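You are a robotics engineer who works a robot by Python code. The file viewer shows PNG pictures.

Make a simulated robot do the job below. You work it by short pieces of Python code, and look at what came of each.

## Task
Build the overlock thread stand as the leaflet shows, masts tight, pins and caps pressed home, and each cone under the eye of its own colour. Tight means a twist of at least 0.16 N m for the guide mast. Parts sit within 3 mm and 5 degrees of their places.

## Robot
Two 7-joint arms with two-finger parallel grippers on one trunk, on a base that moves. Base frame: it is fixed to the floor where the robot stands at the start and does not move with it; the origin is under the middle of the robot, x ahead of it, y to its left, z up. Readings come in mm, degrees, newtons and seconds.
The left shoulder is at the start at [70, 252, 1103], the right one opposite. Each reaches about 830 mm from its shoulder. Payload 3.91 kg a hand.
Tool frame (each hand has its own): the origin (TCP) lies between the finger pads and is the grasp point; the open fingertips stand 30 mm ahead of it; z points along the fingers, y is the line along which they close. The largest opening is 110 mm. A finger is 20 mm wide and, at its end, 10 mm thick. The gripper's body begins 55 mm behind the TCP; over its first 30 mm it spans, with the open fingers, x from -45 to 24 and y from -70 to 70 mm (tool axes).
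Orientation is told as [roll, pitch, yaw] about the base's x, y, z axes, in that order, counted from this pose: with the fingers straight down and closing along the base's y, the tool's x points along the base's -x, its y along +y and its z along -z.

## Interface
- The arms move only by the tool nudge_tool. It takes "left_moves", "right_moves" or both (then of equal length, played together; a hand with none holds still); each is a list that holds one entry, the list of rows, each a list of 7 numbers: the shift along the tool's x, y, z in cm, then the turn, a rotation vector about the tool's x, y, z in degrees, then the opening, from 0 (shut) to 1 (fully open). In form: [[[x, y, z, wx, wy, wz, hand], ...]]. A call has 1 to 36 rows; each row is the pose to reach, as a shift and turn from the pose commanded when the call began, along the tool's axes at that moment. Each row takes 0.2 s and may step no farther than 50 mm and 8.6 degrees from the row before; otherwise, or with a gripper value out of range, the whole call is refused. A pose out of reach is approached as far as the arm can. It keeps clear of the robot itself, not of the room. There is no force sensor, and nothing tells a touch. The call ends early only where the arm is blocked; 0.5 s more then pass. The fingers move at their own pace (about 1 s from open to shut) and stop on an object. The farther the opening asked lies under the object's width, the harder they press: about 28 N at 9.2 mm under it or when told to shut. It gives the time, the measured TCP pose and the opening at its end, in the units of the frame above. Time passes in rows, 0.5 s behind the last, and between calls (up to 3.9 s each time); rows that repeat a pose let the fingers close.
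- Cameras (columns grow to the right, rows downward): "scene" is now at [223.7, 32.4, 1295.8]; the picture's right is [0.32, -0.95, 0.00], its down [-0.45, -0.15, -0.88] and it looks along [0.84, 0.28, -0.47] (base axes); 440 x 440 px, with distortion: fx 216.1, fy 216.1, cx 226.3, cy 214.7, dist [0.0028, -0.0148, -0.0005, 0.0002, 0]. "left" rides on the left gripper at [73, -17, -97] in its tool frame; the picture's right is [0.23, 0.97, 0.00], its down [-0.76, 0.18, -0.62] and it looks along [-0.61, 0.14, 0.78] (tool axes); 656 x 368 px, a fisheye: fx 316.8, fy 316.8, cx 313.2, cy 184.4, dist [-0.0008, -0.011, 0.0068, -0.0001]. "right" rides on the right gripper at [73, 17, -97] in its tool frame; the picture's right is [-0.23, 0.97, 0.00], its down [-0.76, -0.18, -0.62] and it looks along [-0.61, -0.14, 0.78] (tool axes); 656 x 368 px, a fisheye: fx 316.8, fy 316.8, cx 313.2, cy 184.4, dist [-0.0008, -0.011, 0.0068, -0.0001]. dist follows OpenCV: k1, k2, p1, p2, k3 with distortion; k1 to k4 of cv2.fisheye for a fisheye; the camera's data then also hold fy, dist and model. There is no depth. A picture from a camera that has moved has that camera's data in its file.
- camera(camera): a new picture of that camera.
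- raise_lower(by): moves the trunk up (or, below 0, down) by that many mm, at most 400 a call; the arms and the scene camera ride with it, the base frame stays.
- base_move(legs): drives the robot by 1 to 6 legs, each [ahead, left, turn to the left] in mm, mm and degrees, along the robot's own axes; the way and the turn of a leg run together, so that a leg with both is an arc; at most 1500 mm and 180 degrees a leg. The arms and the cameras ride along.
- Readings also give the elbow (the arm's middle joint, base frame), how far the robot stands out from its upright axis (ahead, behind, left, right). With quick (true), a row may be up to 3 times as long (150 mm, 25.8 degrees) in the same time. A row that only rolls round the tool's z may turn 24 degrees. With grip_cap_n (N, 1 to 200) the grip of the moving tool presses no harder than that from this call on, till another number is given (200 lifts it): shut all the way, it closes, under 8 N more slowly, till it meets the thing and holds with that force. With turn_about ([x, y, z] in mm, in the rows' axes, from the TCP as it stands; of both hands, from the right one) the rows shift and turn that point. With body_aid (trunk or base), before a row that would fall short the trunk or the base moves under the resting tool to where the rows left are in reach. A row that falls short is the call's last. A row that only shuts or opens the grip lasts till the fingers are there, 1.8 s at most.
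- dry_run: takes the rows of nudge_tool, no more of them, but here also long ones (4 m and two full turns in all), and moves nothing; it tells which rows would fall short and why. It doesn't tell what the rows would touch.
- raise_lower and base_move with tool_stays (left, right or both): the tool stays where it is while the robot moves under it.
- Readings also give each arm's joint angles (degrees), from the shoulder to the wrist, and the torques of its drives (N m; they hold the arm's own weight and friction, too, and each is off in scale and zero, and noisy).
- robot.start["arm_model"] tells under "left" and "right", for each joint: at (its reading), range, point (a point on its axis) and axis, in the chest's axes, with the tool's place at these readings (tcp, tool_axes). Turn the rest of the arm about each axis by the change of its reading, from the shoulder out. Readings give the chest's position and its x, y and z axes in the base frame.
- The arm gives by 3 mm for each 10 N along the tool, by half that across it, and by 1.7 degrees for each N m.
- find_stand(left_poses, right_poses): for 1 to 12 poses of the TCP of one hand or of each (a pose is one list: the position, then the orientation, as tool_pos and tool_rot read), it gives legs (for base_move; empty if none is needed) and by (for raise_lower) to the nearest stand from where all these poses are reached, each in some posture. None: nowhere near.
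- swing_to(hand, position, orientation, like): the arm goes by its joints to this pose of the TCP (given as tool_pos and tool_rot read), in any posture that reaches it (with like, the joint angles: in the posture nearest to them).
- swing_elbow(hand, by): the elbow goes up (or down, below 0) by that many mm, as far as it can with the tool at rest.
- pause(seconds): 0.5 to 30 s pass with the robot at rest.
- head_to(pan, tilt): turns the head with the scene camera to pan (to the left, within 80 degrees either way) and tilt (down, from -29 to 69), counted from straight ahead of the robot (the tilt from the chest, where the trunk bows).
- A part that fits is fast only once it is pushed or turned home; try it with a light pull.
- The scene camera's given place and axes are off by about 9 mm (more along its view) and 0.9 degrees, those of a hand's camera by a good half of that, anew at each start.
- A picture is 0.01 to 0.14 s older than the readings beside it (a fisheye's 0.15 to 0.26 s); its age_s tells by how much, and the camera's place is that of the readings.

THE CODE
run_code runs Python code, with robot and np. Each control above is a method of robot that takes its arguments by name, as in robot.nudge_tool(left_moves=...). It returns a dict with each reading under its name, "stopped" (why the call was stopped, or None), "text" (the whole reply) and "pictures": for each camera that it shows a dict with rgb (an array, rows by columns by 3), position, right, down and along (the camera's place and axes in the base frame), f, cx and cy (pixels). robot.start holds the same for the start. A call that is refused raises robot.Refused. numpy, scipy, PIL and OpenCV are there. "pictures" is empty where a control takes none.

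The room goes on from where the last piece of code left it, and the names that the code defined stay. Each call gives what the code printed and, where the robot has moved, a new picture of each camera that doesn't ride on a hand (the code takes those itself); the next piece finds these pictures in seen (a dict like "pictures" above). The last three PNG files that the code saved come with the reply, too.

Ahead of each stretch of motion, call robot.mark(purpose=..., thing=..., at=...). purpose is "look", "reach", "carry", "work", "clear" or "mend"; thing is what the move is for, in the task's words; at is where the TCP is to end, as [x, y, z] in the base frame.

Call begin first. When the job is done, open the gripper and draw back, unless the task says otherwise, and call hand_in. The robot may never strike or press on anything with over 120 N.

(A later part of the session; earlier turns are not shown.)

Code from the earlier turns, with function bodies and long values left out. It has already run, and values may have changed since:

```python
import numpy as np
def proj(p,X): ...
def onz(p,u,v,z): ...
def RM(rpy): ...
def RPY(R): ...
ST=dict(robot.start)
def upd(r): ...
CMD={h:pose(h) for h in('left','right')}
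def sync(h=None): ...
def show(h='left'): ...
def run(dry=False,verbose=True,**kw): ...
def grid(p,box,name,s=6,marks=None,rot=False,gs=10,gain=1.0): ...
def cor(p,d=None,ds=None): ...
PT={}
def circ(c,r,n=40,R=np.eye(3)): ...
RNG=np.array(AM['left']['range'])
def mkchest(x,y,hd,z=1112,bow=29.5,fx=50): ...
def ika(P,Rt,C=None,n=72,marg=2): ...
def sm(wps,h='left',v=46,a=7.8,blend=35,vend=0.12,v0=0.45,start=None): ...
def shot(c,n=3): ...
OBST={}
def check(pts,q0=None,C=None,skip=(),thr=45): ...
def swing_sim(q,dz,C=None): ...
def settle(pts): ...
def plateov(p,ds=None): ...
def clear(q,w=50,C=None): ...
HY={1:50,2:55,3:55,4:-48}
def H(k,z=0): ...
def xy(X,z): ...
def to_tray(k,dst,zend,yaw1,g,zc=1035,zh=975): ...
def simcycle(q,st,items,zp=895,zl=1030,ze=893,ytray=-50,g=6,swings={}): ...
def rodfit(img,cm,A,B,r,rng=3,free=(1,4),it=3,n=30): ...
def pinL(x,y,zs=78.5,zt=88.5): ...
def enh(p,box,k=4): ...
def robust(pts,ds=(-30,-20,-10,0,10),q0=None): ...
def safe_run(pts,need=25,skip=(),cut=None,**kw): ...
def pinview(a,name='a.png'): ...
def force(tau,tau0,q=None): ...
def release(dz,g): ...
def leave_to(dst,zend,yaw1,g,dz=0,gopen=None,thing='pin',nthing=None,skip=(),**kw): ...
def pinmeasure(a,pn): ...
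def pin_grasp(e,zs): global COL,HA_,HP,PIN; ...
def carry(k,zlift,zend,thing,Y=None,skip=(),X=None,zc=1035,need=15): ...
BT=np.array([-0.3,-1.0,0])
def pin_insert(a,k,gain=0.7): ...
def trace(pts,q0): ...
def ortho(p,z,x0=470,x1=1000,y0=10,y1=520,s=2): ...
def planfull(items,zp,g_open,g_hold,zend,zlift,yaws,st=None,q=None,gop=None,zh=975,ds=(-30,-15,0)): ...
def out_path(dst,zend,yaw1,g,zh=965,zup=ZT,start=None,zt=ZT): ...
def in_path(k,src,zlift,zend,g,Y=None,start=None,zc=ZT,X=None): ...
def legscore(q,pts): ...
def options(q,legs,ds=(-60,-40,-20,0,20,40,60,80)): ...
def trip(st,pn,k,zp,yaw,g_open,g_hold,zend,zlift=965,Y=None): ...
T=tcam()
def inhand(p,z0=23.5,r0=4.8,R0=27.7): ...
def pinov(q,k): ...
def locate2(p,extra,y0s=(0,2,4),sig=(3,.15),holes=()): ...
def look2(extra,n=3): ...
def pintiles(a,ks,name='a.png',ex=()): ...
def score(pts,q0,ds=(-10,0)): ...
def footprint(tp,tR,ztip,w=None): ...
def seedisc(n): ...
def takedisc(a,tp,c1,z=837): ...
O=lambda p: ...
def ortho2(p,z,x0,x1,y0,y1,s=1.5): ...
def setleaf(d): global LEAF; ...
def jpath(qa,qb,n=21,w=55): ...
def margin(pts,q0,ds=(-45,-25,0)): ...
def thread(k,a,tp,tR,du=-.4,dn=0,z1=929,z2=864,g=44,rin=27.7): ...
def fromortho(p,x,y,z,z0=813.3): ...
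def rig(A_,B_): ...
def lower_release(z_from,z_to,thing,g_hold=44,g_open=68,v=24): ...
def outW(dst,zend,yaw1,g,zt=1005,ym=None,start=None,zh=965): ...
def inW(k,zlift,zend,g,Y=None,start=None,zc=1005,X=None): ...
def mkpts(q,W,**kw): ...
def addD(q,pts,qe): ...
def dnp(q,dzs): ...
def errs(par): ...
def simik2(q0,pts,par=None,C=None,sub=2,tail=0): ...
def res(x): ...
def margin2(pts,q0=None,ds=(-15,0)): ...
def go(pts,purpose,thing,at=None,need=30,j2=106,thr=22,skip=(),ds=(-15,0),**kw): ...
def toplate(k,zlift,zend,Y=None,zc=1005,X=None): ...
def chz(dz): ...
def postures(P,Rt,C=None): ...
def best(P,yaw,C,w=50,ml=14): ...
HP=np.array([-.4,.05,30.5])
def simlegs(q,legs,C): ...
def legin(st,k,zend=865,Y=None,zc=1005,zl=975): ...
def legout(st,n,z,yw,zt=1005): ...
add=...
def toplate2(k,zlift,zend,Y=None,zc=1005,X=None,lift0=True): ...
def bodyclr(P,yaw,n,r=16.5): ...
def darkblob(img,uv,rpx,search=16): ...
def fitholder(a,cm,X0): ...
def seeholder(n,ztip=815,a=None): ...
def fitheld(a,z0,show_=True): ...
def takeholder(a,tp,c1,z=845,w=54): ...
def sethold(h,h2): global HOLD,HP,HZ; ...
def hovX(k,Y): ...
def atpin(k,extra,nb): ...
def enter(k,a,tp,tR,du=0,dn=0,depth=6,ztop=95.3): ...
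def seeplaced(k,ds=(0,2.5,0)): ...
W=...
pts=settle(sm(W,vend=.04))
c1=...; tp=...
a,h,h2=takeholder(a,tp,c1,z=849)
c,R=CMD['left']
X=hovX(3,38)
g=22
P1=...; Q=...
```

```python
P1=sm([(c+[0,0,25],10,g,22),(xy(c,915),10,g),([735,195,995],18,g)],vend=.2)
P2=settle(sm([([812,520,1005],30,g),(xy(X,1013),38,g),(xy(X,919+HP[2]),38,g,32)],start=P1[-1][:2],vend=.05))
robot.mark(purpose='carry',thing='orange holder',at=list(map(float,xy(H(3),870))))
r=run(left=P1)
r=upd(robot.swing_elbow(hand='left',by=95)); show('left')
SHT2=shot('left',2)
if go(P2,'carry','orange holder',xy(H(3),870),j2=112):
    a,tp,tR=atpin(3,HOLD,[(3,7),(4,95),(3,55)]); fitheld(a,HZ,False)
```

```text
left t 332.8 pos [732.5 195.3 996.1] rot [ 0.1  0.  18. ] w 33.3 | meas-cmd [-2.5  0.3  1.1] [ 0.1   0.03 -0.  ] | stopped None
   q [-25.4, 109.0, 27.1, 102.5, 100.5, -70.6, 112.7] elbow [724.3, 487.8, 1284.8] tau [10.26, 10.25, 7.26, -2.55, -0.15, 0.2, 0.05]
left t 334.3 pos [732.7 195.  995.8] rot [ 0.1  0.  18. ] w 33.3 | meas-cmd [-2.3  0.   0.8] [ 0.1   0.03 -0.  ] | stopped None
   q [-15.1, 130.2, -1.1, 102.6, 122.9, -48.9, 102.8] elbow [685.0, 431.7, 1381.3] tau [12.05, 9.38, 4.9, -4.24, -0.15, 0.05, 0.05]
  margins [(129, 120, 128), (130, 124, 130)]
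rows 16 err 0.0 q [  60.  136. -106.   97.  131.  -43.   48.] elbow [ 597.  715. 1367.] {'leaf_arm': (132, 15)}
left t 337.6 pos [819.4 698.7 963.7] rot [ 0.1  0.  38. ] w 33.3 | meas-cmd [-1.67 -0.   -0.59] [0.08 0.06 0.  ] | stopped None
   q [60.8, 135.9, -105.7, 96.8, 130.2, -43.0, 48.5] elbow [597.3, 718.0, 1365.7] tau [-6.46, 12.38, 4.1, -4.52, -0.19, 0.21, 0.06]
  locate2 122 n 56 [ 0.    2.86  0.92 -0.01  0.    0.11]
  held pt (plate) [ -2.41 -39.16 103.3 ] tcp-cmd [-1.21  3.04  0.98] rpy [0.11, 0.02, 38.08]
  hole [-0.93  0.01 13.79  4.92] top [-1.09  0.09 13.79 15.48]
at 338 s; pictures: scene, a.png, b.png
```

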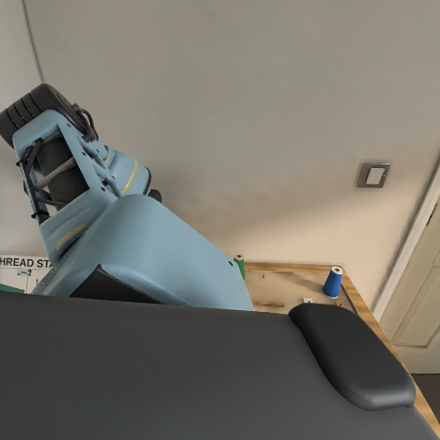

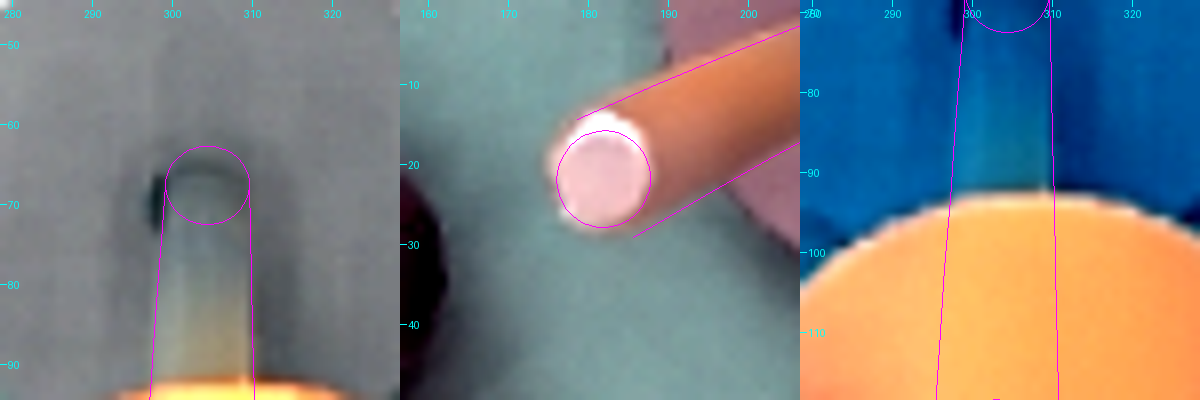

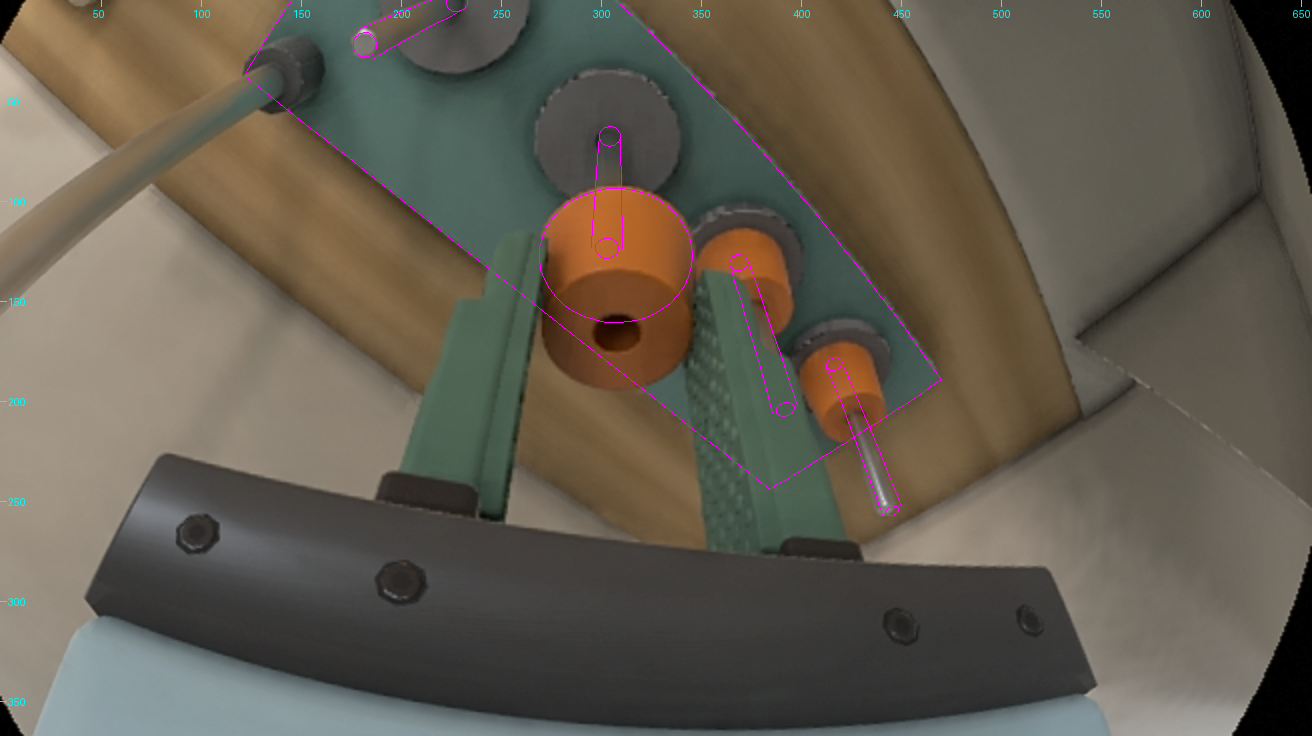

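```python
def seeplaced(k):
    b=shot('left',2); grid(b,(200,30,430,270),'b.png',3,[proj(T,circ(HP-[0,0,31.5],15.3)),proj(T,circ(HP,19)),proj(T,circ(HP,27.7))],gain=1.4); return b
sethold(*fitheld(a,HZ,False))
b,F,e=enter(3,a,tp,tR,du=-.3); h,h2=fitheld(b,HZ,False)
if abs(F[2])<4 and e<2 and abs(h[0]-HP[0])<.6:
    lower_release(89.3+min(e,0),9.8,'orange holder',g_hold=22,g_open=54,v=26); seeplaced(3)
    OBST['hold3']=(H(3)[0],H(3)[1],858,19)
print(ST['text'][-600:])
```

```text
hole [-0.93  0.01 13.79  4.92] top [-1.09  0.09 13.79 15.48]
  corr [  2.55  -1.13 -14.  ]
  F [ 1.07  0.57 -1.89] short by 1.9
  hole [-0.93  0.03 13.79  4.93] top [-1.07  0.11 13.79 15.49]
rows 5 err 0.0 q [  68.  124. -118.   91.  130.  -33.   49.] elbow [ 637.  709. 1306.] {'leaf_arm': (74, 4), 'pin3': (3, 4)}
left t 340.4 pos [822.6 695.3 870.1] rot [ 0.1  0.  38. ] w 54.2 | meas-cmd [-1.02 -2.27 -0.7 ] [0.08 0.06 0.  ] | stopped None
   q [67.7, 124.3, -118.4, 90.9, 129.4, -33.3, 49.1] elbow [636.6, 708.8, 1306.1] tau [-5.28, 11.24, 2.95, -3.93, -0.1, 0.12, 0.02]
.7, 50.3, 1199.1]
right_tool_rot: [0.2, -0.2, -72.7]
right_width: 109.9
right_joint angles: [113.0, 54.3, -60.5, 123.8, -67.2, 115.3, -104.6]
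right_joint torques: [13.42, -0.11, 5.37, -1.5, 0.06, 0.01, -0.05]
right_elbow: [-262.2, 63.8, 1246.8]
left joints allow a turn about the tool's z of: [230.0, -140.0]
trunk travel left (down, up): [-467.0, 48.0]
robot x, y, heading: [147.7, 459.0, -73.0]
stands out: [392.0, 280.0, 771.0, 581.0]
chest position: [154.2, 436.9, 1217.3]
chest axes: [[0.2811, -0.9099, -0.3052], [0.9554, 0.2952, -0.0001], [0.0902, -0.2915, 0.9523]]
head pan, tilt: [79.0, 26.0]
at 340 s; pictures: scene, b.png
```

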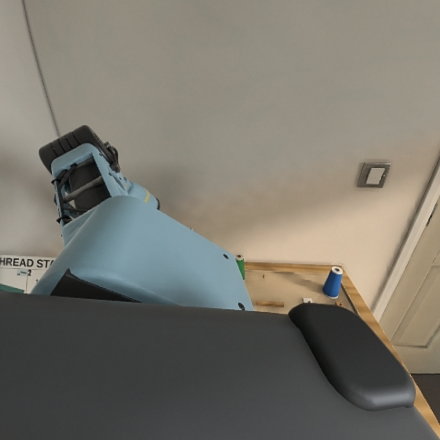

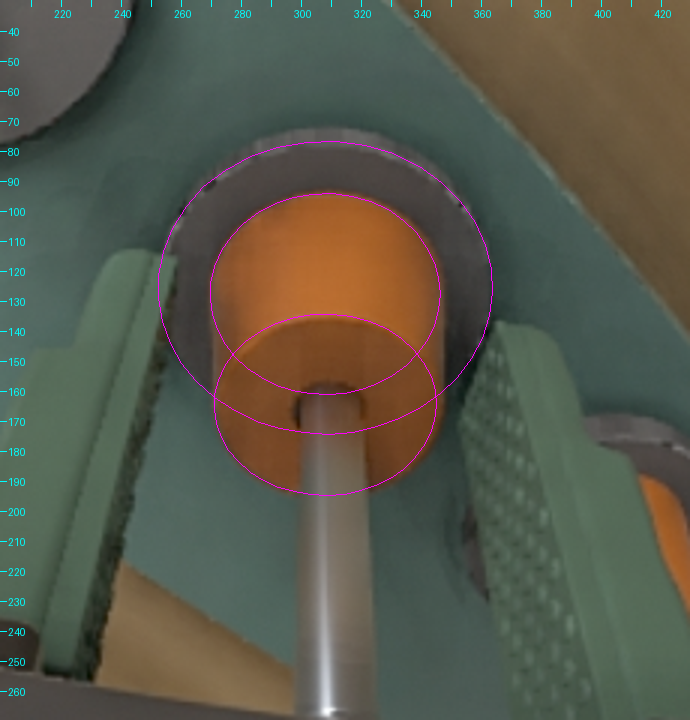

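```python
def chS(x,y,hd,dz=0):
    t=-dz/106.; return mkchest(x,y,hd,z=1218+dz,bow=17.7+11.8*t,fx=22.7+(51-22.7)*t)
def rng_(P,yaw,C,w=50):
    o,d=ika(P,RM([0,0,yaw]),C,n=72,marg=0); o=[(q,e) for q,e in o if q[1]>100 and q[4]>0 and q[5]<25 and q[0]<120]
    if not o: return '   none d%3d'%d
    L=[(np.minimum(q-RNG[:,0],RNG[:,1]-q).min(),clear(q,w,C)['leaf_arm'],q) for q,e in o]
    g=[l for l in L if l[0]>=12] or [max(L,key=lambda l:l[0])]; b=max(g,key=lambda l:l[1]); return '%2d/%3d d%3d'%(b[0],b[1],d)
POS=[('HA',[592,344,845],-90),('HAhi',[592,344,960],-90),('h4lo',xy(H(4),865),-42),('h4hi',xy(H(4),1015),-42),('cK',[515,404,892],-45),('cKhi',[515,404,1010],-45),('cY',[586,270,892],0),('h1hi',xy(H(1),1015),45),('h1c',xy(H(1),910),45),('cP',[673,256,892],0),('h2hi',xy(H(2),1015),38)]
print(' '*18+' '.join(p[0].rjust(11) for p in POS))
for S in[(148,459,-73),(148,459,-55),(148,459,-45),(148,459,-35),(100,459,-55),(100,459,-45),(110,510,-60),(110,540,-73),(60,490,-73)]:
    C=chS(*S); print(str(S).ljust(18),' '.join(rng_(P,yw,C).rjust(11) for n,P,yw in POS))
```

```text
HA        HAhi        h4lo        h4hi          cK        cKhi          cY        h1hi         h1c          cP        h2hi
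(148, 459, -73)     8/133 d299    none d249 29/104 d475  9/169 d448    none d194    none d144 12/232 d317  7/156 d548 13/ 77 d559 12/231 d383  7/163 d504
(148, 459, -55)    14/137 d357 12/197 d316 13/ 96 d481 21/169 d455    none d250    none d214 11/145 d386 13/161 d518 18/ 85 d530 12/149 d449 17/163 d485
(148, 459, -45)     5/105 d395 12/151 d359 15/ 85 d500 20/169 d475  6/ 86 d289  0/103 d258  1/114 d428 18/161 d518 16/ 85 d530  1/119 d491 21/163 d491
(148, 459, -35)       none d436  4/109 d403 12/ 72 d528 12/166 d504  2/ 81 d329  9/123 d303    none d471 12/161 d528 18/ 80 d540    none d534 17/163 d508
(100, 459, -55)    12/149 d387 12/198 d350 13/ 73 d527 15/169 d503  4/ 67 d279    none d248 13/158 d414 13/150 d559 17/ 69 d570 12/161 d482 16/158 d529
(100, 459, -45)     7/105 d426 13/154 d392 12/ 66 d546 13/167 d523 12/111 d318  6/116 d290  3/124 d456 16/147 d560 15/ 69 d571  0/112 d523 12/159 d536
(110, 510, -60)    15/137 d394 12/197 d358 17/ 82 d507 22/169 d482  6/ 66 d287  0/ 89 d256 12/151 d426 17/158 d527 15/ 82 d539 11/154 d489 18/163 d500
(110, 540, -73)    13/188 d369 14/214 d330 29/ 90 d495 16/169 d470  1/ 79 d262    none d228 13/208 d398 10/159 d529 13/ 83 d540 13/206 d462 11/163 d497
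(60, 490, -73)     15/198 d375 13/227 d337 14/ 61 d549 12/165 d526  2/ 33 d268    none d234 15/250 d394 12/134 d598 12/ 51 d608 15/249 d466 13/148 d564
at 340 s; pictures: none, as the robot has not moved
```

```python
def lim_(P,yaw,C,needclr=None):
    o,d=ika(P,RM([0,0,yaw]),C,n=48,marg=0); o=[q for q,e in o if q[1]>103 and q[4]>0 and q[5]<25 and q[0]<100]
    if not o: return -1
    return max(np.minimum(q-RNG[:,0],RNG[:,1]-q).min() for q in o)
G1=[p for p in POS if p[0] in('HA','HAhi','h4lo','h4hi','cK','cKhi')]; G2=[p for p in POS if p[0] in('cY','h1hi','h1c','cP','h2hi')]
out=[]
for x in(0,30,60,90,120):
    for y in(400,440,480,520):
        for hd in(-73,-63,-55,-47,-40):
            C=chS(x,y,hd); m1=[lim_(P,yw,C) for n,P,yw in G1]
            if min(m1)>=6: out.append((min(m1),x,y,hd,np.round(m1).tolist(),np.round([lim_(P,yw,C) for n,P,yw in G2]).tolist()))
for o in sorted(out,reverse=True)[:16]: print(o)
```

```text
(np.float64(15.612197370991566), 0, 520, -63, [20.0, 33.0, 18.0, 42.0, 21.0, 16.0], [15.0, 37.0, -1.0, 11.0, 39.0])
(np.float64(11.944998931465818), 30, 480, -55, [15.0, 27.0, 20.0, 41.0, 17.0, 12.0], [12.0, 38.0, -1.0, 8.0, 40.0])
(np.float64(11.172227606634294), 0, 480, -63, [24.0, 33.0, 13.0, 40.0, 17.0, 11.0], [21.0, -1.0, -1.0, 16.0, 39.0])
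(np.float64(10.667672044258893), 30, 520, -63, [21.0, 32.0, 28.0, 41.0, 16.0, 11.0], [15.0, 32.0, 33.0, 12.0, 34.0])
(np.float64(9.865599588269006), 30, 520, -55, [10.0, 20.0, 17.0, 41.0, 21.0, 17.0], [7.0, 40.0, 5.0, 3.0, 41.0])
(np.float64(9.500903995086048), 60, 520, -55, [10.0, 21.0, 29.0, 42.0, 18.0, 13.0], [7.0, 35.0, 42.0, 4.0, 38.0])
(np.float64(8.822354152857429), 60, 440, -47, [10.0, 21.0, 19.0, 40.0, 14.0, 9.0], [8.0, 39.0, 6.0, 4.0, 41.0])
(np.float64(8.481854387585372), 90, 520, -55, [9.0, 21.0, 42.0, 41.0, 14.0, 8.0], [7.0, 30.0, 37.0, 5.0, 34.0])
(np.float64(8.179670376231684), 30, 440, -47, [10.0, 21.0, 8.0, 37.0, 19.0, 14.0], [8.0, 23.0, -1.0, 3.0, 39.0])
(np.float64(7.729040753090771), 60, 400, -40, [8.0, 19.0, 9.0, 34.0, 16.0, 10.0], [5.0, 30.0, 1.0, 1.0, 40.0])
(np.float64(7.508985885914967), 30, 440, -55, [21.0, 29.0, 23.0, 41.0, 13.0, 8.0], [16.0, 20.0, -1.0, 12.0, 40.0])
(np.float64(7.246639393699311), 30, 400, -47, [15.0, 27.0, 7.0, 39.0, 15.0, 10.0], [12.0, -1.0, -1.0, 8.0, 31.0])
(np.float64(7.141729269712016), 60, 480, -55, [14.0, 26.0, 36.0, 41.0, 13.0, 7.0], [12.0, 35.0, 41.0, 9.0, 37.0])
(np.float64(6.1995927478275235), 60, 480, -47, [6.0, 17.0, 17.0, 38.0, 17.0, 14.0], [3.0, 41.0, 15.0, -1.0, 42.0])
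(np.float64(6.087089550722169), 90, 480, -47, [6.0, 17.0, 25.0, 40.0, 15.0, 10.0], [3.0, 38.0, 30.0, 0.0, 40.0])
(np.float64(6.0631845272407645), 60, 520, -63, [20.0, 28.0, 36.0, 38.0, 12.0, 6.0], [15.0, 25.0, 33.0, 13.0, 28.0])
at 340 s; pictures: none, as the robot has not moved
```

```python
robot.mark(purpose='look',thing='floor to the right of the robot',at=list(map(float,CMD['left'][0])))
r=upd(robot.head_to(pan=-79,tilt=25)); s=shot('scene',1); q=cor(s)
M=[proj(q,circ([40,520,0],330,60)),proj(q,np.linspace([-480,0,0],[-480,900,0],30)),proj(q,np.linspace([-700,0,0],[-700,900,0],30))]
grid(s,(0,0,440,440),'s.png',2,M,gs=50); print(np.round(s['position']),np.round(s['along'],2))
```

```text
[  78.  340. 1419.] [-0.8  -0.43 -0.42]
at 343 s; pictures: scene, s.png
```

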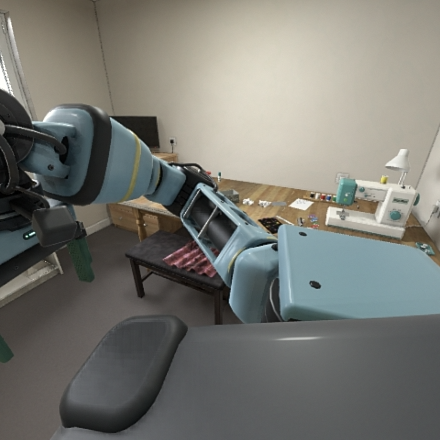

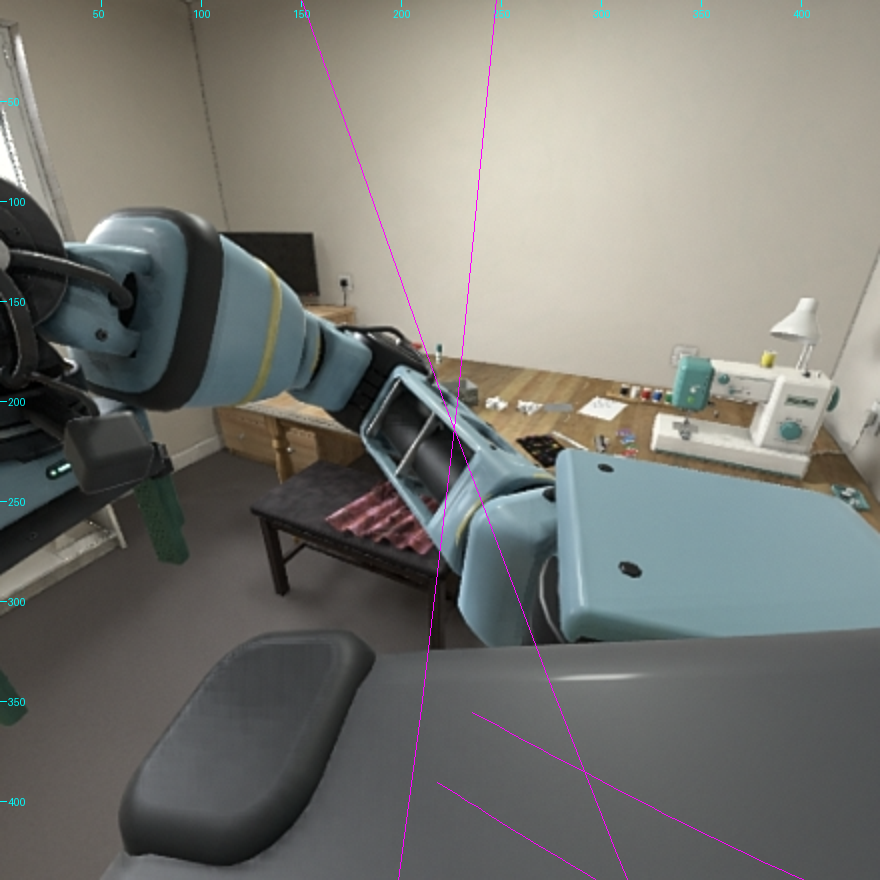

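```python
print('bench foot',onz(q,141,297,0).round(),'bench corner',onz(q,222,290,450).round(),'table edge',onz(q,275,235,760).round(),onz(q,150,212,760).round(),onz(q,430,262,760).round())
S2=(40,520,-62); C2=chS(*S2)
def basesim(q,S0,S1,P,R,n=10):
    out=[]
    for t in np.linspace(0,1,n+1)[1:]:
        S=np.array(S0)+(np.array(S1)-S0)*t; C=chS(*S); q=simik2(q,[(P,R,.5)],C=C)[-1]; out.append((q,clear(q,54,C)))
    return q,{k:round(min(o[1][k] for o in out)) for k in out[0][1] if min(o[1][k] for o in out)<80}
c,R=CMD['left']; q0=np.array(ST['left_joint angles']); S1=(147.7,459,-73)
for Pm,ym in(([790,520,1000],-10),([720,450,990],-40),([680,400,975],-60)):
    A=sm([(xy(c,1000),38,54,42),([800,560,1000],0,54),(Pm,ym,54)] if Pm[1]<500 else [(xy(c,1000),38,54,42),(Pm,ym,54)],vend=.2); qa=simik2(q0,A)[-1]
    qb,cl=basesim(qa,S1,S2,*A[-1][:2]); print(Pm,len(A),qa.round(),'->',qb.round(),cl)
    legs=[]; st=A[-1][:2]; add('HA',sm([(xy(PT['HA'],960),-90,54),(xy(PT['HA'],845),-90,54,32)],start=st,vend=.05))
    def lin2(st,k,zend,zl,zc=1005,Y=None):
        Y=HY[k] if Y is None else Y; p=st[0]; y0=RPY(st[1])[2]; X=H(k)
        return sm([(p+[0,0,25],y0,44,22),(xy(p,zl),y0,44),([790,530,zc],(y0+Y)/2,44),(xy(X,zc+8),Y,44),(xy(X,zend),Y,44,32)],start=st,vend=.05)
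    def lout2(st,n,z,yw,zh=975):
        p=st[0]; y0=RPY(st[1])[2]
        return sm([(xy(p,1005),y0,54,42),([790,530,1000],(y0+yw)/2,54),(xy(PT[n],zh),yw,54),(xy(PT[n],z),yw,54,32)],start=st,vend=.05)
    add('h4',lin2(st,4,865,975)); add('cK',lout2(st,'cK',892,-42)); add('h4',lin2(st,4,912,1010,1015)); add('cY',lout2(st,'cY',892,0)); add('h1',lin2(st,1,912,1010,1015)); add('cP',lout2(st,'cP',892,20)); add('h2',lin2(st,2,912,1010,1015))
    print('\n'.join('    '+x for x in simlegs(qb,legs,C2)[0]))
```

```text
bench foot [-752. -900.    0.] bench corner [-751. -130.  450.] table edge [-994.   81.  760.] [-870. -770.  760.] [-1113.   809.   760.]
[790, 520, 1000] 11 [ 50. 134. -78. 116. 116. -46.  38.] -> [ 35.  97. -29.  84.  98. -79.  43.] {'mastR': 71}
    HA clr -23 J2 62..97 end(44,62,J5 63)
    h4 clr -22 J2 63..103 end(40,91,J5 107)
    cK clr 1 J2 75..103 end(37,75,J5 67)
    h4 clr 4 J2 76..104 end(42,96,J5 108)
    cY clr -13 J2 53..103 end(61,53,J5 65)
    h1 clr 6 J2 54..117 end(77,108,J5 130)
    cP clr 2 J2 52..116 end(71,52,J5 68)
    h2 clr 21 J2 53..114 end(73,106,J5 119)
[720, 450, 990] 15 [ 48. 131. -69. 130. 103. -46.  34.] -> [ 40.  89. -27.  98.  88. -86.  31.] {'leaf_arm': 63}
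    HA clr -23 J2 63..87 end(46,63,J5 64)
    h4 clr -22 J2 64..103 end(42,91,J5 107)
    cK clr 3 J2 76..102 end(39,76,J5 67)
    h4 clr 6 J2 76..103 end(44,96,J5 107)
    cY clr -11 J2 54..102 end(61,54,J5 65)
    h1 clr 6 J2 54..117 end(77,108,J5 129)
    cP clr 4 J2 53..116 end(71,53,J5 69)
    h2 clr 22 J2 53..114 end(74,106,J5 118)
[680, 400, 975] 17 [ 45. 123. -60. 136.  93. -50.  33.] -> [ 48.  78. -29. 102.  80. -93.  20.] {'leaf_arm': 23, 'cR': 49}
    HA clr -22 J2 63..77 end(47,63,J5 64)
    h4 clr -22 J2 64..103 end(43,91,J5 107)
    cK clr 4 J2 76..102 end(41,76,J5 67)
    h4 clr 7 J2 77..103 end(45,96,J5 107)
    cY clr -10 J2 54..102 end(62,54,J5 65)
    h1 clr 6 J2 55..117 end(78,108,J5 129)
    cP clr 4 J2 53..116 end(72,53,J5 69)
    h2 clr 22 J2 53..114 end(74,106,J5 118)
at 343 s; pictures: none, as the robot has not moved
```

```python
def lin2(st,k,zend,zl,zc=1005,Y=None,X=None,g=44,ym=None):
    Y=HY[k] if Y is None else Y; p=st[0]; y0=RPY(st[1])[2]; X=H(k) if X is None else X
    return sm([(p+[0,0,25],y0,g,22),(xy(p,zl),y0,g),([785,530,zc],(y0+Y)/2 if ym is None else ym,g),(xy(X,zc+8),Y,g)]+([(xy(X,zend),Y,g,32)] if zend<zc else []),start=st,vend=.05)
def lout2(st,n,z,yw,zh=975,g=54,zt=1000):
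    p=st[0]; y0=RPY(st[1])[2]; d=PT[n]+BT
    return sm([(xy(p,zt+5),y0,g,42),([785,530,zt],(y0+yw)/2,g),(xy(d,zh),yw,g),(xy(d,z),yw,g,32)],start=st,vend=.05)
for Pm,ym in((xy(c,1000),38),([800,560,1000],0)):
    A=sm([(xy(c,1000),38,54,42)]+([(Pm,ym,54)] if Pm[1]<600 else []),vend=.2); qa=simik2(q0,A)[-1]
    qb,cl=basesim(qa,S1,S2,*A[-1][:2]); print(Pm,len(A),qa.round(),'->',qb.round(),cl)
    for sw in(0,30,60,90):
        qs=swing_sim(qb,sw,C2) if sw else qb
        legs=[]; st=A[-1][:2]; add('HA',sm(([([785,530,1000],-10,54)] if Pm[1]>600 else [])+[(xy(PT['HA'],960),-90,54),(xy(PT['HA'],845),-90,54,32)],start=st,vend=.05))
        add('h4',lin2(st,4,865,975)); add('cK',lout2(st,'cK',892,-42)); add('h4',lin2(st,4,912,1010,1015)); add('cY',lout2(st,'cY',892,0)); add('h1',lin2(st,1,912,1010,1015)); add('cP',lout2(st,'cP',892,20)); add('h2',lin2(st,2,912,1010,1015))
        print('  swing',sw,qs.round()); print('     '+' | '.join(simlegs(qs,legs,C2)[0]))
```

```text
[np.float64(823.6160842492978), np.float64(697.567504833058), 1000] 5 [  58.  139. -101.   97.  133.  -47.   47.] -> [ 40. 112. -62.  73. 124. -64.  59.] {'mastR': 73, 'pin2': 76, 'pin3': 62, 'pin4': 71}
  swing 0 [ 40. 112. -62.  73. 124. -64.  59.]
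     HA clr -23 J2 62..112 end(44,62,J5 63) | h4 clr -23 J2 63..103 end(40,91,J5 107) | cK clr 0 J2 75..103 end(37,75,J5 67) | h4 clr 3 J2 75..104 end(42,96,J5 108) | cY clr -13 J2 53..103 end(61,53,J5 64) | h1 clr 7 J2 54..118 end(76,107,J5 130) | cP clr 2 J2 52..116 end(71,52,J5 68) | h2 clr 22 J2 53..114 end(73,106,J5 119)
  swing 30 [ 22. 117. -58.  73. 140. -56.  51.]
     HA clr 119 J2 113..128 end(-48,128,J5 95) | h4 clr 25 J2 91..127 end(25,91,J5 108) | cK clr 39 J2 94..118 end(-32,118,J5 77) | h4 clr 58 J2 97..117 end(30,97,J5 111) | cY clr 70 J2 96..134 end(-48,134,J5 105) | h1 clr -34 J2 58..133 end(-28,59,J5 61) | cP clr -21 J2 59..130 end(-59,130,J5 108) | h2 clr -30 J2 61..130 end(-28,61,J5 67)
  swing 60 [  2. 123. -58.  73. 164. -51.  38.]
     HA clr 137 J2 121..131 end(-46,130,J5 97) | h4 clr 26 J2 91..129 end(21,91,J5 108) | cK clr 40 J2 94..122 end(-31,121,J5 78) | h4 clr 59 J2 98..120 end(27,98,J5 112) | cY clr 72 J2 100..135 end(-48,135,J5 106) | h1 clr -35 J2 58..134 end(-27,58,J5 60) | cP clr -22 J2 59..130 end(-59,130,J5 108) | h2 clr -30 J2 61..130 end(-28,61,J5 67)
  swing 90 [  2. 123. -58.  73. 164. -51.  38.]
     HA clr 137 J2 121..131 end(-46,130,J5 97) | h4 clr 26 J2 91..129 end(21,91,J5 108) | cK clr 40 J2 94..122 end(-31,121,J5 78) | h4 clr 59 J2 98..120 end(27,98,J5 112) | cY clr 72 J2 100..135 end(-48,135,J5 106) | h1 clr -35 J2 58..134 end(-27,58,J5 60) | cP clr -22 J2 59..130 end(-59,130,J5 108) | h2 clr -30 J2 61..130 end(-28,61,J5 67)
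[800, 560, 1000] 10 [ 52. 136. -84. 113. 120. -45.  39.] -> [ 36. 103. -38.  83. 106. -72.  46.] {'leaf_hand': 78, 'mastR': 61, 'pin4': 66}
  swing 0 [ 36. 103. -38.  83. 106. -72.  46.]
     HA clr -23 J2 62..103 end(44,62,J5 63) | h4 clr -23 J2 63..103 end(40,91,J5 107) | cK clr 0 J2 75..103 end(37,75,J5 67) | h4 clr 3 J2 76..104 end(42,96,J5 108) | cY clr -13 J2 53..103 end(61,53,J5 64) | h1 clr 7 J2 54..118 end(77,108,J5 130) | cP clr 2 J2 52..116 end(71,52,J5 68) | h2 clr 22 J2 53..114 end(73,106,J5 119)
  swing 30 [ 22. 109. -33.  83. 114. -66.  43.]
     HA clr 90 J2 101..126 end(-49,126,J5 93) | h4 clr -49 J2 69..125 end(-1,69,J5 72) | cK clr -38 J2 70..111 end(-38,111,J5 76) | h4 clr -9 J2 74..110 end(-13,74,J5 77) | cY clr -2 J2 74..131 end(-51,131,J5 101) | h1 clr -32 J2 59..131 end(-29,59,J5 63) | cP clr -19 J2 59..130 end(-60,130,J5 108) | h2 clr -30 J2 61..130 end(-28,61,J5 68)
  swing 60 [ 11. 115. -32.  83. 125. -59.  39.]
     HA clr 120 J2 115..128 end(-47,128,J5 95) | h4 clr 25 J2 91..127 end(24,91,J5 108) | cK clr 39 J2 94..119 end(-32,118,J5 78) | h4 clr 58 J2 97..118 end(30,97,J5 111) | cY clr 71 J2 98..134 end(-48,134,J5 105) | h1 clr -34 J2 58..133 end(-27,58,J5 61) | cP clr -22 J2 59..130 end(-59,130,J5 108) | h2 clr -30 J2 61..130 end(-28,61,J5 67)
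  swing 90 [  0. 123. -34.  83. 141. -51.  30.]
     HA clr 131 J2 122..131 end(-46,131,J5 98) | h4 clr 26 J2 92..130 end(21,92,J5 108) | cK clr 40 J2 95..122 end(-31,122,J5 78) | h4 clr 59 J2 98..121 end(27,98,J5 112) | cY clr 72 J2 100..135 end(-47,135,J5 106) | h1 clr -35 J2 58..134 end(-27,58,J5 60) | cP clr -22 J2 59..130 end(-59,130,J5 108) | h2 clr -30 J2 61..130 end(-28,61,J5 67)
at 343 s; pictures: none, as the robot has not moved
```

```python
A=sm([(xy(c,1000),38,54,42)],vend=.2); qa=simik2(q0,A)[-1]
def chain(S,sw,qa=qa,A=A,full=True):
    global legs,st
    C=chS(*S); qb,cl=basesim(qa,S1,S,*A[-1][:2]); qs=swing_sim(qb,sw,C) if sw else qb
    legs=[]; st=A[-1][:2]; add('HA',sm([([785,530,1000],-10,54),(xy(PT['HA'],960),-90,54),(xy(PT['HA'],845),-90,54,32)],start=st,vend=.05))
    add('h4',lin2(st,4,865,975)); add('cK',lout2(st,'cK',892,-42)); add('h4',lin2(st,4,912,1010,1015))
    if full: add('cY',lout2(st,'cY',892,0)); add('h1',lin2(st,1,912,1010,1015)); add('cP',lout2(st,'cP',892,20)); add('h2',lin2(st,2,912,1010,1015))
    print(S,'after base',qb.round(),'swing',sw,qs.round()); print('     '+' | '.join(simlegs(qs,legs,C)[0]))
for S in[(148,459,-45),(148,459,-40),(110,459,-45),(110,500,-50),(140,520,-55),(90,440,-42)]:
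    for sw in(0,60): chain(S,sw)
```

```text
(148, 459, -45) after base [ 28. 113. -40.  95. 113. -61.  72.] swing 0 [ 28. 113. -40.  95. 113. -61.  72.]
     HA clr 111 J2 102..143 end(-58,143,J5 80) | h4 clr 52 J2 86..142 end(-35,100,J5 98) | cK clr 52 J2 86..137 end(-53,137,J5 68) | h4 clr 53 J2 86..137 end(-23,92,J5 91) | cY clr 53 J2 86..147 end(-60,147,J5 90) ERR10 | h1 clr -22 J2 61..147 end(-36,61,J5 73) ERR3 | cP clr -10 J2 62..147 end(-61,147,J5 99) | h2 clr -22 J2 65..146 end(-31,65,J5 74)
(148, 459, -45) after base [ 28. 113. -40.  95. 113. -61.  72.] swing 60 [  6. 126. -38.  95. 136. -46.  59.]
     HA clr 130 J2 126..145 end(-56,145,J5 81) | h4 clr 52 J2 86..144 end(-34,101,J5 99) | cK clr 48 J2 85..138 end(-52,138,J5 68) | h4 clr 53 J2 85..137 end(-22,92,J5 91) | cY clr 53 J2 86..147 end(-60,147,J5 90) ERR11 | h1 clr -22 J2 61..147 end(-36,61,J5 73) ERR3 | cP clr -10 J2 62..147 end(-61,147,J5 99) | h2 clr -22 J2 65..146 end(-31,65,J5 74)
(148, 459, -40) after base [ 15. 104. -17.  92. 105. -71.  76.] swing 0 [ 15. 104. -17.  92. 105. -71.  76.]
     HA clr 102 J2 102..147 end(-62,147,J5 83) ERR4 | h4 clr 55 J2 101..146 end(-49,109,J5 103) | cK clr 62 J2 103..143 end(-54,143,J5 72) | h4 clr 70 J2 100..142 end(-41,105,J5 99) | cY clr 77 J2 101..147 end(-68,147,J5 87) ERR32 | h1 clr -7 J2 70..147 end(-36,71,J5 80) ERR24 | cP clr 2 J2 70..147 end(-68,147,J5 95) ERR37 | h2 clr 8 J2 76..147 end(-36,78,J5 84) ERR31
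(148, 459, -40) after base [ 15. 104. -17.  92. 105. -71.  76.] swing 60 [  3. 117. -20.  92. 120. -57.  70.]
     HA clr 102 J2 117..147 end(-62,147,J5 83) ERR5 | h4 clr 55 J2 101..146 end(-49,109,J5 103) | cK clr 62 J2 103..143 end(-54,143,J5 72) | h4 clr 70 J2 100..142 end(-41,105,J5 99) | cY clr 77 J2 101..147 end(-68,147,J5 87) ERR32 | h1 clr -7 J2 70..147 end(-36,71,J5 80) ERR24 | cP clr 2 J2 70..147 end(-68,147,J5 95) ERR37 | h2 clr 8 J2 76..147 end(-36,78,J5 84) ERR31
(110, 459, -45) after base [ 25. 105. -30.  85. 108. -70.  69.] swing 0 [ 25. 105. -30.  85. 108. -70.  69.]
     HA clr 90 J2 95..141 end(-58,141,J5 86) | h4 clr 47 J2 96..140 end(-46,106,J5 109) | cK clr 54 J2 98..134 end(-49,134,J5 73) | h4 clr 63 J2 96..134 end(-34,101,J5 102) | cY clr 69 J2 97..147 end(-58,147,J5 95) ERR8 | h1 clr -19 J2 67..147 end(-27,68,J5 74) | cP clr -8 J2 68..147 end(-62,147,J5 104) | h2 clr -11 J2 72..146 end(-24,72,J5 78)
(110, 459, -45) after base [ 25. 105. -30.  85. 108. -70.  69.] swing 60 [  5. 118. -29.  85. 128. -56.  61.]
     HA clr 123 J2 117..143 end(-56,143,J5 87) | h4 clr 48 J2 96..142 end(-45,106,J5 109) | cK clr 55 J2 99..135 end(-49,135,J5 73) | h4 clr 63 J2 96..134 end(-34,102,J5 103) | cY clr 70 J2 97..147 end(-58,147,J5 95) ERR8 | h1 clr -19 J2 67..147 end(-27,68,J5 74) | cP clr -8 J2 68..147 end(-62,147,J5 104) | h2 clr -11 J2 72..146 end(-24,72,J5 78)
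(110, 500, -50) after base [ 28. 111. -40.  89. 114. -63.  72.] swing 0 [ 28. 111. -40.  89. 114. -63.  72.]
     HA clr 103 J2 99..140 end(-57,140,J5 87) | h4 clr 51 J2 88..140 end(-38,101,J5 104) | cK clr 55 J2 88..135 end(-49,134,J5 75) | h4 clr 59 J2 87..134 end(-24,95,J5 96) | cY clr 59 J2 88..147 end(-57,147,J5 98) ERR6 | h1 clr -26 J2 61..147 end(-32,61,J5 71) | cP clr -16 J2 61..145 end(-62,145,J5 104) | h2 clr -23 J2 65..145 end(-28,66,J5 73)
(110, 500, -50) after base [ 28. 111. -40.  89. 114. -63.  72.] swing 60 [  5. 125. -38.  89. 139. -49.  59.]
     HA clr 128 J2 124..143 end(-55,143,J5 89) | h4 clr 52 J2 88..142 end(-37,102,J5 106) | cK clr 57 J2 88..136 end(-48,135,J5 75) | h4 clr 60 J2 87..135 end(-23,95,J5 96) | cY clr 60 J2 88..147 end(-57,147,J5 98) ERR7 | h1 clr -26 J2 61..147 end(-32,61,J5 71) | cP clr -16 J2 61..145 end(-62,145,J5 104) | h2 clr -23 J2 65..145 end(-28,66,J5 73)
(140, 520, -55) after base [ 34. 121. -56. 100. 120. -53.  73.] swing 0 [ 34. 121. -56. 100. 120. -53.  73.]
     HA clr 104 J2 103..139 end(-56,139,J5 82) | h4 clr -27 J2 70..138 end(-14,71,J5 73) | cK clr -22 J2 71..133 end(-52,133,J5 70) | h4 clr -9 J2 71..132 end(-20,72,J5 75) | cY clr -6 J2 72..145 end(-56,145,J5 95) | h1 clr -34 J2 49..144 end(-39,49,J5 69) | cP clr -23 J2 50..141 end(-61,141,J5 100) | h2 clr -32 J2 55..140 end(-37,55,J5 71)
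(140, 520, -55) after base [ 34. 121. -56. 100. 120. -53.  73.] swing 60 [  1. 136. -53. 100. 164. -36.  42.]
     HA clr 137 J2 133..144 end(-53,143,J5 85) | h4 clr -43 J2 67..142 end(-10,68,J5 70) | cK clr -37 J2 68..133 end(-52,133,J5 70) | h4 clr -12 J2 71..133 end(-19,72,J5 75) | cY clr -8 J2 72..145 end(-56,145,J5 95) | h1 clr -34 J2 49..144 end(-39,49,J5 69) | cP clr -23 J2 50..141 end(-61,141,J5 100) | h2 clr -32 J2 55..140 end(-37,55,J5 71)
(90, 440, -42) after base [ 32.  79.  -2.  76.  75. -99.  66.] swing 0 [ 32.  79.  -2.  76.  75. -99.  66.]
     HA clr -30 J2 49..78 end(64,49,J5 61) | h4 clr -30 J2 49..79 end(67,73,J5 84) | cK clr -9 J2 60..78 end(70,60,J5 65) | h4 clr -7 J2 61..79 end(78,77,J5 87) | cY clr 12 J2 40..79 end(85,40,J5 72) | h1 clr 14 J2 41..98 end(87,93,J5 106) | cP clr 34 J2 37..98 end(91,37,J5 78) | h2 clr 26 J2 38..94 end(92,91,J5 99)
(90, 440, -42) after base [ 32.  79.  -2.  76.  75. -99.  66.] swing 60 [ 123.   88. -109.   76.   91.  -86.   68.]
     HA clr 32 J2 49..87 end(101,49,J5 77) | h4 clr 16 J2 49..79 end(102,73,J5 100) | cK clr 25 J2 59..79 end(105,59,J5 71) | h4 clr 38 J2 60..80 end(108,77,J5 96) | cY clr 47 J2 39..79 end(105,39,J5 84) | h1 clr 22 J2 39..98 end(114,94,J5 102) | cP clr 30 J2 36..98 end(102,36,J5 89) | h2 clr 25 J2 37..94 end(110,91,J5 98)
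at 343 s; pictures: none, as the robot has not moved
```

```python
def chain2(S,sw):
    global legs,st
    C=chS(*S); qb,cl=basesim(qa,S1,S,*A[-1][:2]); q=swing_sim(qb,sw,C) if sw else qb; s0='%s base %s'%(S,qb[:3].round())
    legs=[]; st=A[-1][:2]; add('HA',sm([([785,530,1000],-10,54),(xy(PT['HA'],960),-90,54),(xy(PT['HA'],845),-90,54,32)],start=st,vend=.05))
    add('h4',lin2(st,4,865,975)); add('cK',lout2(st,'cK',892,-42)); add('h4',lin2(st,4,912,1010,1015)); o=[]
    for nm,pts in legs:
        Q=simik2(q,pts,C=C); cl=min(clear(q_,50,C)['leaf_arm'] for q_ in Q); q=Q[-1]; lm=np.minimum(Q-RNG[:,0],RNG[:,1]-Q).min(0)
        o.append('%s clr %d J2>%d lim %s'%(nm,cl,Q[:,1].min(),lm[[0,1,3,5]].round().astype(int).tolist()))
    print(s0,' | '.join(o))
for S in[(148,459,-43),(130,459,-44),(130,430,-42),(140,430,-40),(120,430,-44),(120,480,-46),(140,400,-37)]: chain2(S,50)
```

```text
(148, 459, -43) base [ 24. 110. -33.] HA clr 122 J2>120 lim [9, 0, 23, 60] | h4 clr 55 J2>93 lim [10, 1, 23, 31] | cK clr 60 J2>94 lim [14, 7, 4, 33] | h4 clr 64 J2>92 lim [16, 7, 3, 29]
(130, 459, -44) base [ 25. 108. -32.] HA clr 122 J2>118 lim [10, 2, 25, 58] | h4 clr 52 J2>94 lim [11, 3, 24, 32] | cK clr 58 J2>96 lim [16, 9, 5, 35] | h4 clr 64 J2>94 lim [18, 10, 4, 30]
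(130, 430, -42) base [ 25. 106. -30.] HA clr 122 J2>116 lim [11, 3, 23, 57] | h4 clr 48 J2>95 lim [12, 5, 22, 32] | cK clr 55 J2>97 lim [17, 12, 3, 35] | h4 clr 62 J2>95 lim [19, 12, 2, 31]
(140, 430, -40) base [ 21. 104. -24.] HA clr 118 J2>114 lim [9, 1, 23, 55] | h4 clr 50 J2>98 lim [11, 2, 22, 35] | cK clr 57 J2>100 lim [15, 8, 4, 38] | h4 clr 65 J2>98 lim [17, 9, 2, 33]
(120, 430, -44) base [ 28. 107. -36.] HA clr 126 J2>117 lim [13, 6, 22, 58] | h4 clr 46 J2>91 lim [14, 7, 22, 29] | cK clr 52 J2>92 lim [19, 14, 3, 31] | h4 clr 59 J2>91 lim [21, 15, 2, 27]
(120, 480, -46) base [ 24. 108. -32.] HA clr 121 J2>118 lim [10, 2, 28, 58] | h4 clr 52 J2>95 lim [11, 3, 27, 32] | cK clr 58 J2>96 lim [17, 9, 8, 35] | h4 clr 64 J2>94 lim [18, 10, 7, 30]
(140, 400, -37) base [ 18.  97. -13.] HA clr 115 J2>107 lim [9, 2, 21, 47] | h4 clr 46 J2>101 lim [10, 3, 21, 37] | cK clr 55 J2>104 lim [16, 10, 2, 41] | h4 clr 65 J2>101 lim [18, 11, 1, 36]
at 343 s; pictures: none, as the robot has not moved
```

```python
robot.mark(purpose='clear',thing='orange holder',at=list(map(float,A[-1][0])))
r=run(left=A)
robot.mark(purpose='reach',thing='orange holder',at=list(map(float,xy(PT['HA'],845))))
upd(robot.head_to(pan=48,tilt=22))
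r=upd(robot.base_move(legs=[[-26,-23,27]],tool_stays='left')); print(r['stopped']); sync(); CMD['left']=(CMD['left'][0],RM([0,0,round(RPY(CMD['left'][1])[2],1)])); show('left'); print(ST['robot x, y, heading'] if 'robot x, y, heading' in ST else '',ST['chest position'])
a,tp,tR=look2([]); q=cor(a)
grid(a,(0,0,656,368),'b.png',2,plateov(a)[:4]+sum([pinov(q,k) for k in(1,2,3,4)],[]),gs=50,gain=1.3)
```

```text
left t 344.7 pos [ 821.2  696.1 1001.9] rot [ 0.1  0.  38. ] w 54.2 | meas-cmd [-2.42 -1.47  1.9 ] [0.08 0.06 0.  ] | stopped None
   q [58.8, 139.6, -101.3, 97.4, 132.0, -47.4, 47.6] elbow [585.1, 712.8, 1381.9] tau [-6.09, 12.36, 4.23, -4.91, -0.04, 0.05, 0.02]
stopped in leg 1: the robot was blocked (the scanner: something stands in the base's way); the commanded pose is now the measured one
left t 353.8 pos [ 822.8  691.3 1000.9] rot [ 0.1 -0.3 37.8] w 54.2 | meas-cmd [0. 0. 0.] [ 0.26 -0.18  0.  ] | stopped stopped in leg 1: the robot was blocked (the scanner: something stands in the base's way); the commanded pose is now the measured one
   q [32.0, 113.2, -46.2, 90.2, 115.2, -61.7, 69.0] elbow [570.3, 807.1, 1324.8] tau [4.26, 16.95, 6.27, -4.02, -0.04, 0.15, 0.02]
[116.9, 464.3, -49.5] [131.7, 450.8, 1218.3]
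  locate2 126 n 90 [-0.47  1.6   0.04 -0.01  0.    0.11]
  held pt (plate) [  0.37 -47.95 139.17] tcp-cmd [0.53 1.64 0.24] rpy [0.06, -0.23, 37.89]
at 354 s; pictures: scene, b.png
```

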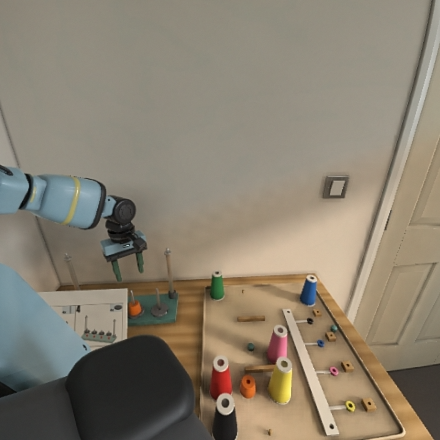

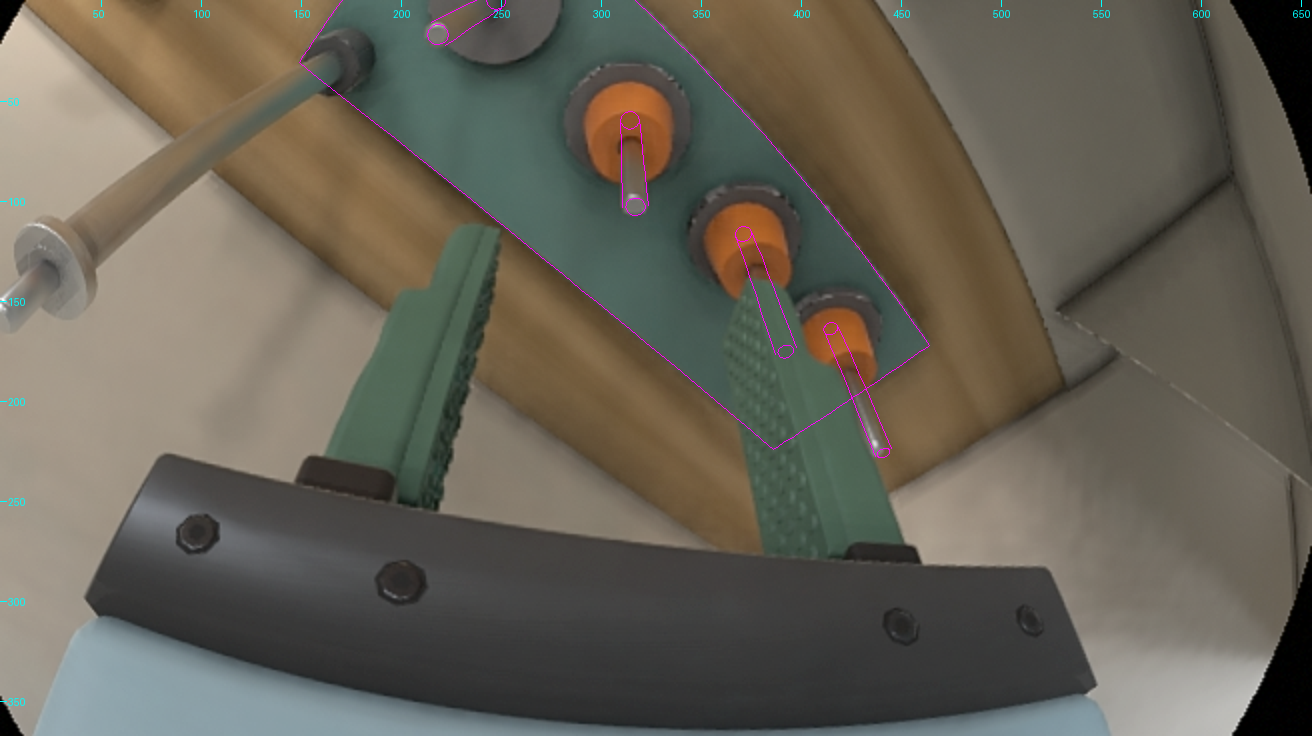

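```python
print(r['text'][:300]); qb=np.array(ST['left_joint angles']); c,R=CMD['left']
def show_legs(q,legs):
    for nm,pts in legs:
        if isinstance(pts,(int,float)): q=swing_sim(q,pts); print('   swing',pts,q.round()); continue
        Q=simik2(q,pts); cl=min(clear(q_,50)['leaf_arm'] for q_ in Q); q=Q[-1]; lm=np.minimum(Q-RNG[:,0],RNG[:,1]-Q).min(0)
        print('   %s rows %d clr %d J2>%d lim %s end %s'%(nm,len(pts),cl,Q[:,1].min(),lm[[0,1,3,4,5]].round().astype(int).tolist(),q.round()))
    return q
for sw in(0,40):
    legs=[('s',sw)] if sw else []; st=(c,R); add('HA',sm([([785,530,1000],-10,54),(xy(PT['HA'],960),-90,54),(xy(PT['HA'],845),-90,54,32)],start=st,vend=.05))
    add('h4',lin2(st,4,865,975)); add('cK',lout2(st,'cK',892,-42)); add('h4',lin2(st,4,912,1010,1015)); show_legs(qb,legs); print()
```

```text
time: 353.8
left_tool_pos: [822.8, 691.3, 1000.9]
left_tool_rot: [0.1, -0.3, 37.8]
left_width: 54.2
left_joint angles: [32.0, 113.2, -46.2, 90.2, 115.2, -61.7, 69.0]
left_joint torques: [4.26, 16.95, 6.27, -4.02, -0.04, 0.15, 0.02]
left_elbow: [570.3, 807.1, 1324.8]
right_tool_pos: [156.1, 39.8, 119
   HA rows 22 clr 91 J2>95 lim [12, 9, 23, 50, 35] end [-56. 138.  33. 113.  83. -44.  27.]
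   h4 rows 18 clr -1 J2>79 lim [13, 10, 23, 67, 19] end [  6.  82.  -7.  83.  84. -71.   1.]
   cK rows 16 clr 26 J2>87 lim [22, 12, 4, 56, 47] end [-46. 134.  27. 136.  70. -48.  96.]
   h4 rows 17 clr -9 J2>75 lim [24, 14, 3, 69, 14] end [ -1.  76.  15.  86.  77. -85.   1.]

   swing 40 [ 16. 121. -43.  90. 130. -52.  62.]
   HA rows 22 clr 128 J2>118 lim [13, 7, 23, 35, 59] end [-55. 140.  31. 113.  84. -41.  28.]
   h4 rows 18 clr -12 J2>78 lim [15, 8, 23, 66, 18] end [  5.  79.  -2.  83.  81. -74.   1.]
   cK rows 16 clr 5 J2>80 lim [18, 17, 4, 74, 21] end [-50. 130.  33. 136.  70. -53.  93.]
   h4 rows 17 clr 16 J2>79 lim [20, 17, 3, 70, 17] end [-10.  82.  17.  86.  83. -79.   2.]
at 354 s; pictures: none, as the robot has not moved
```

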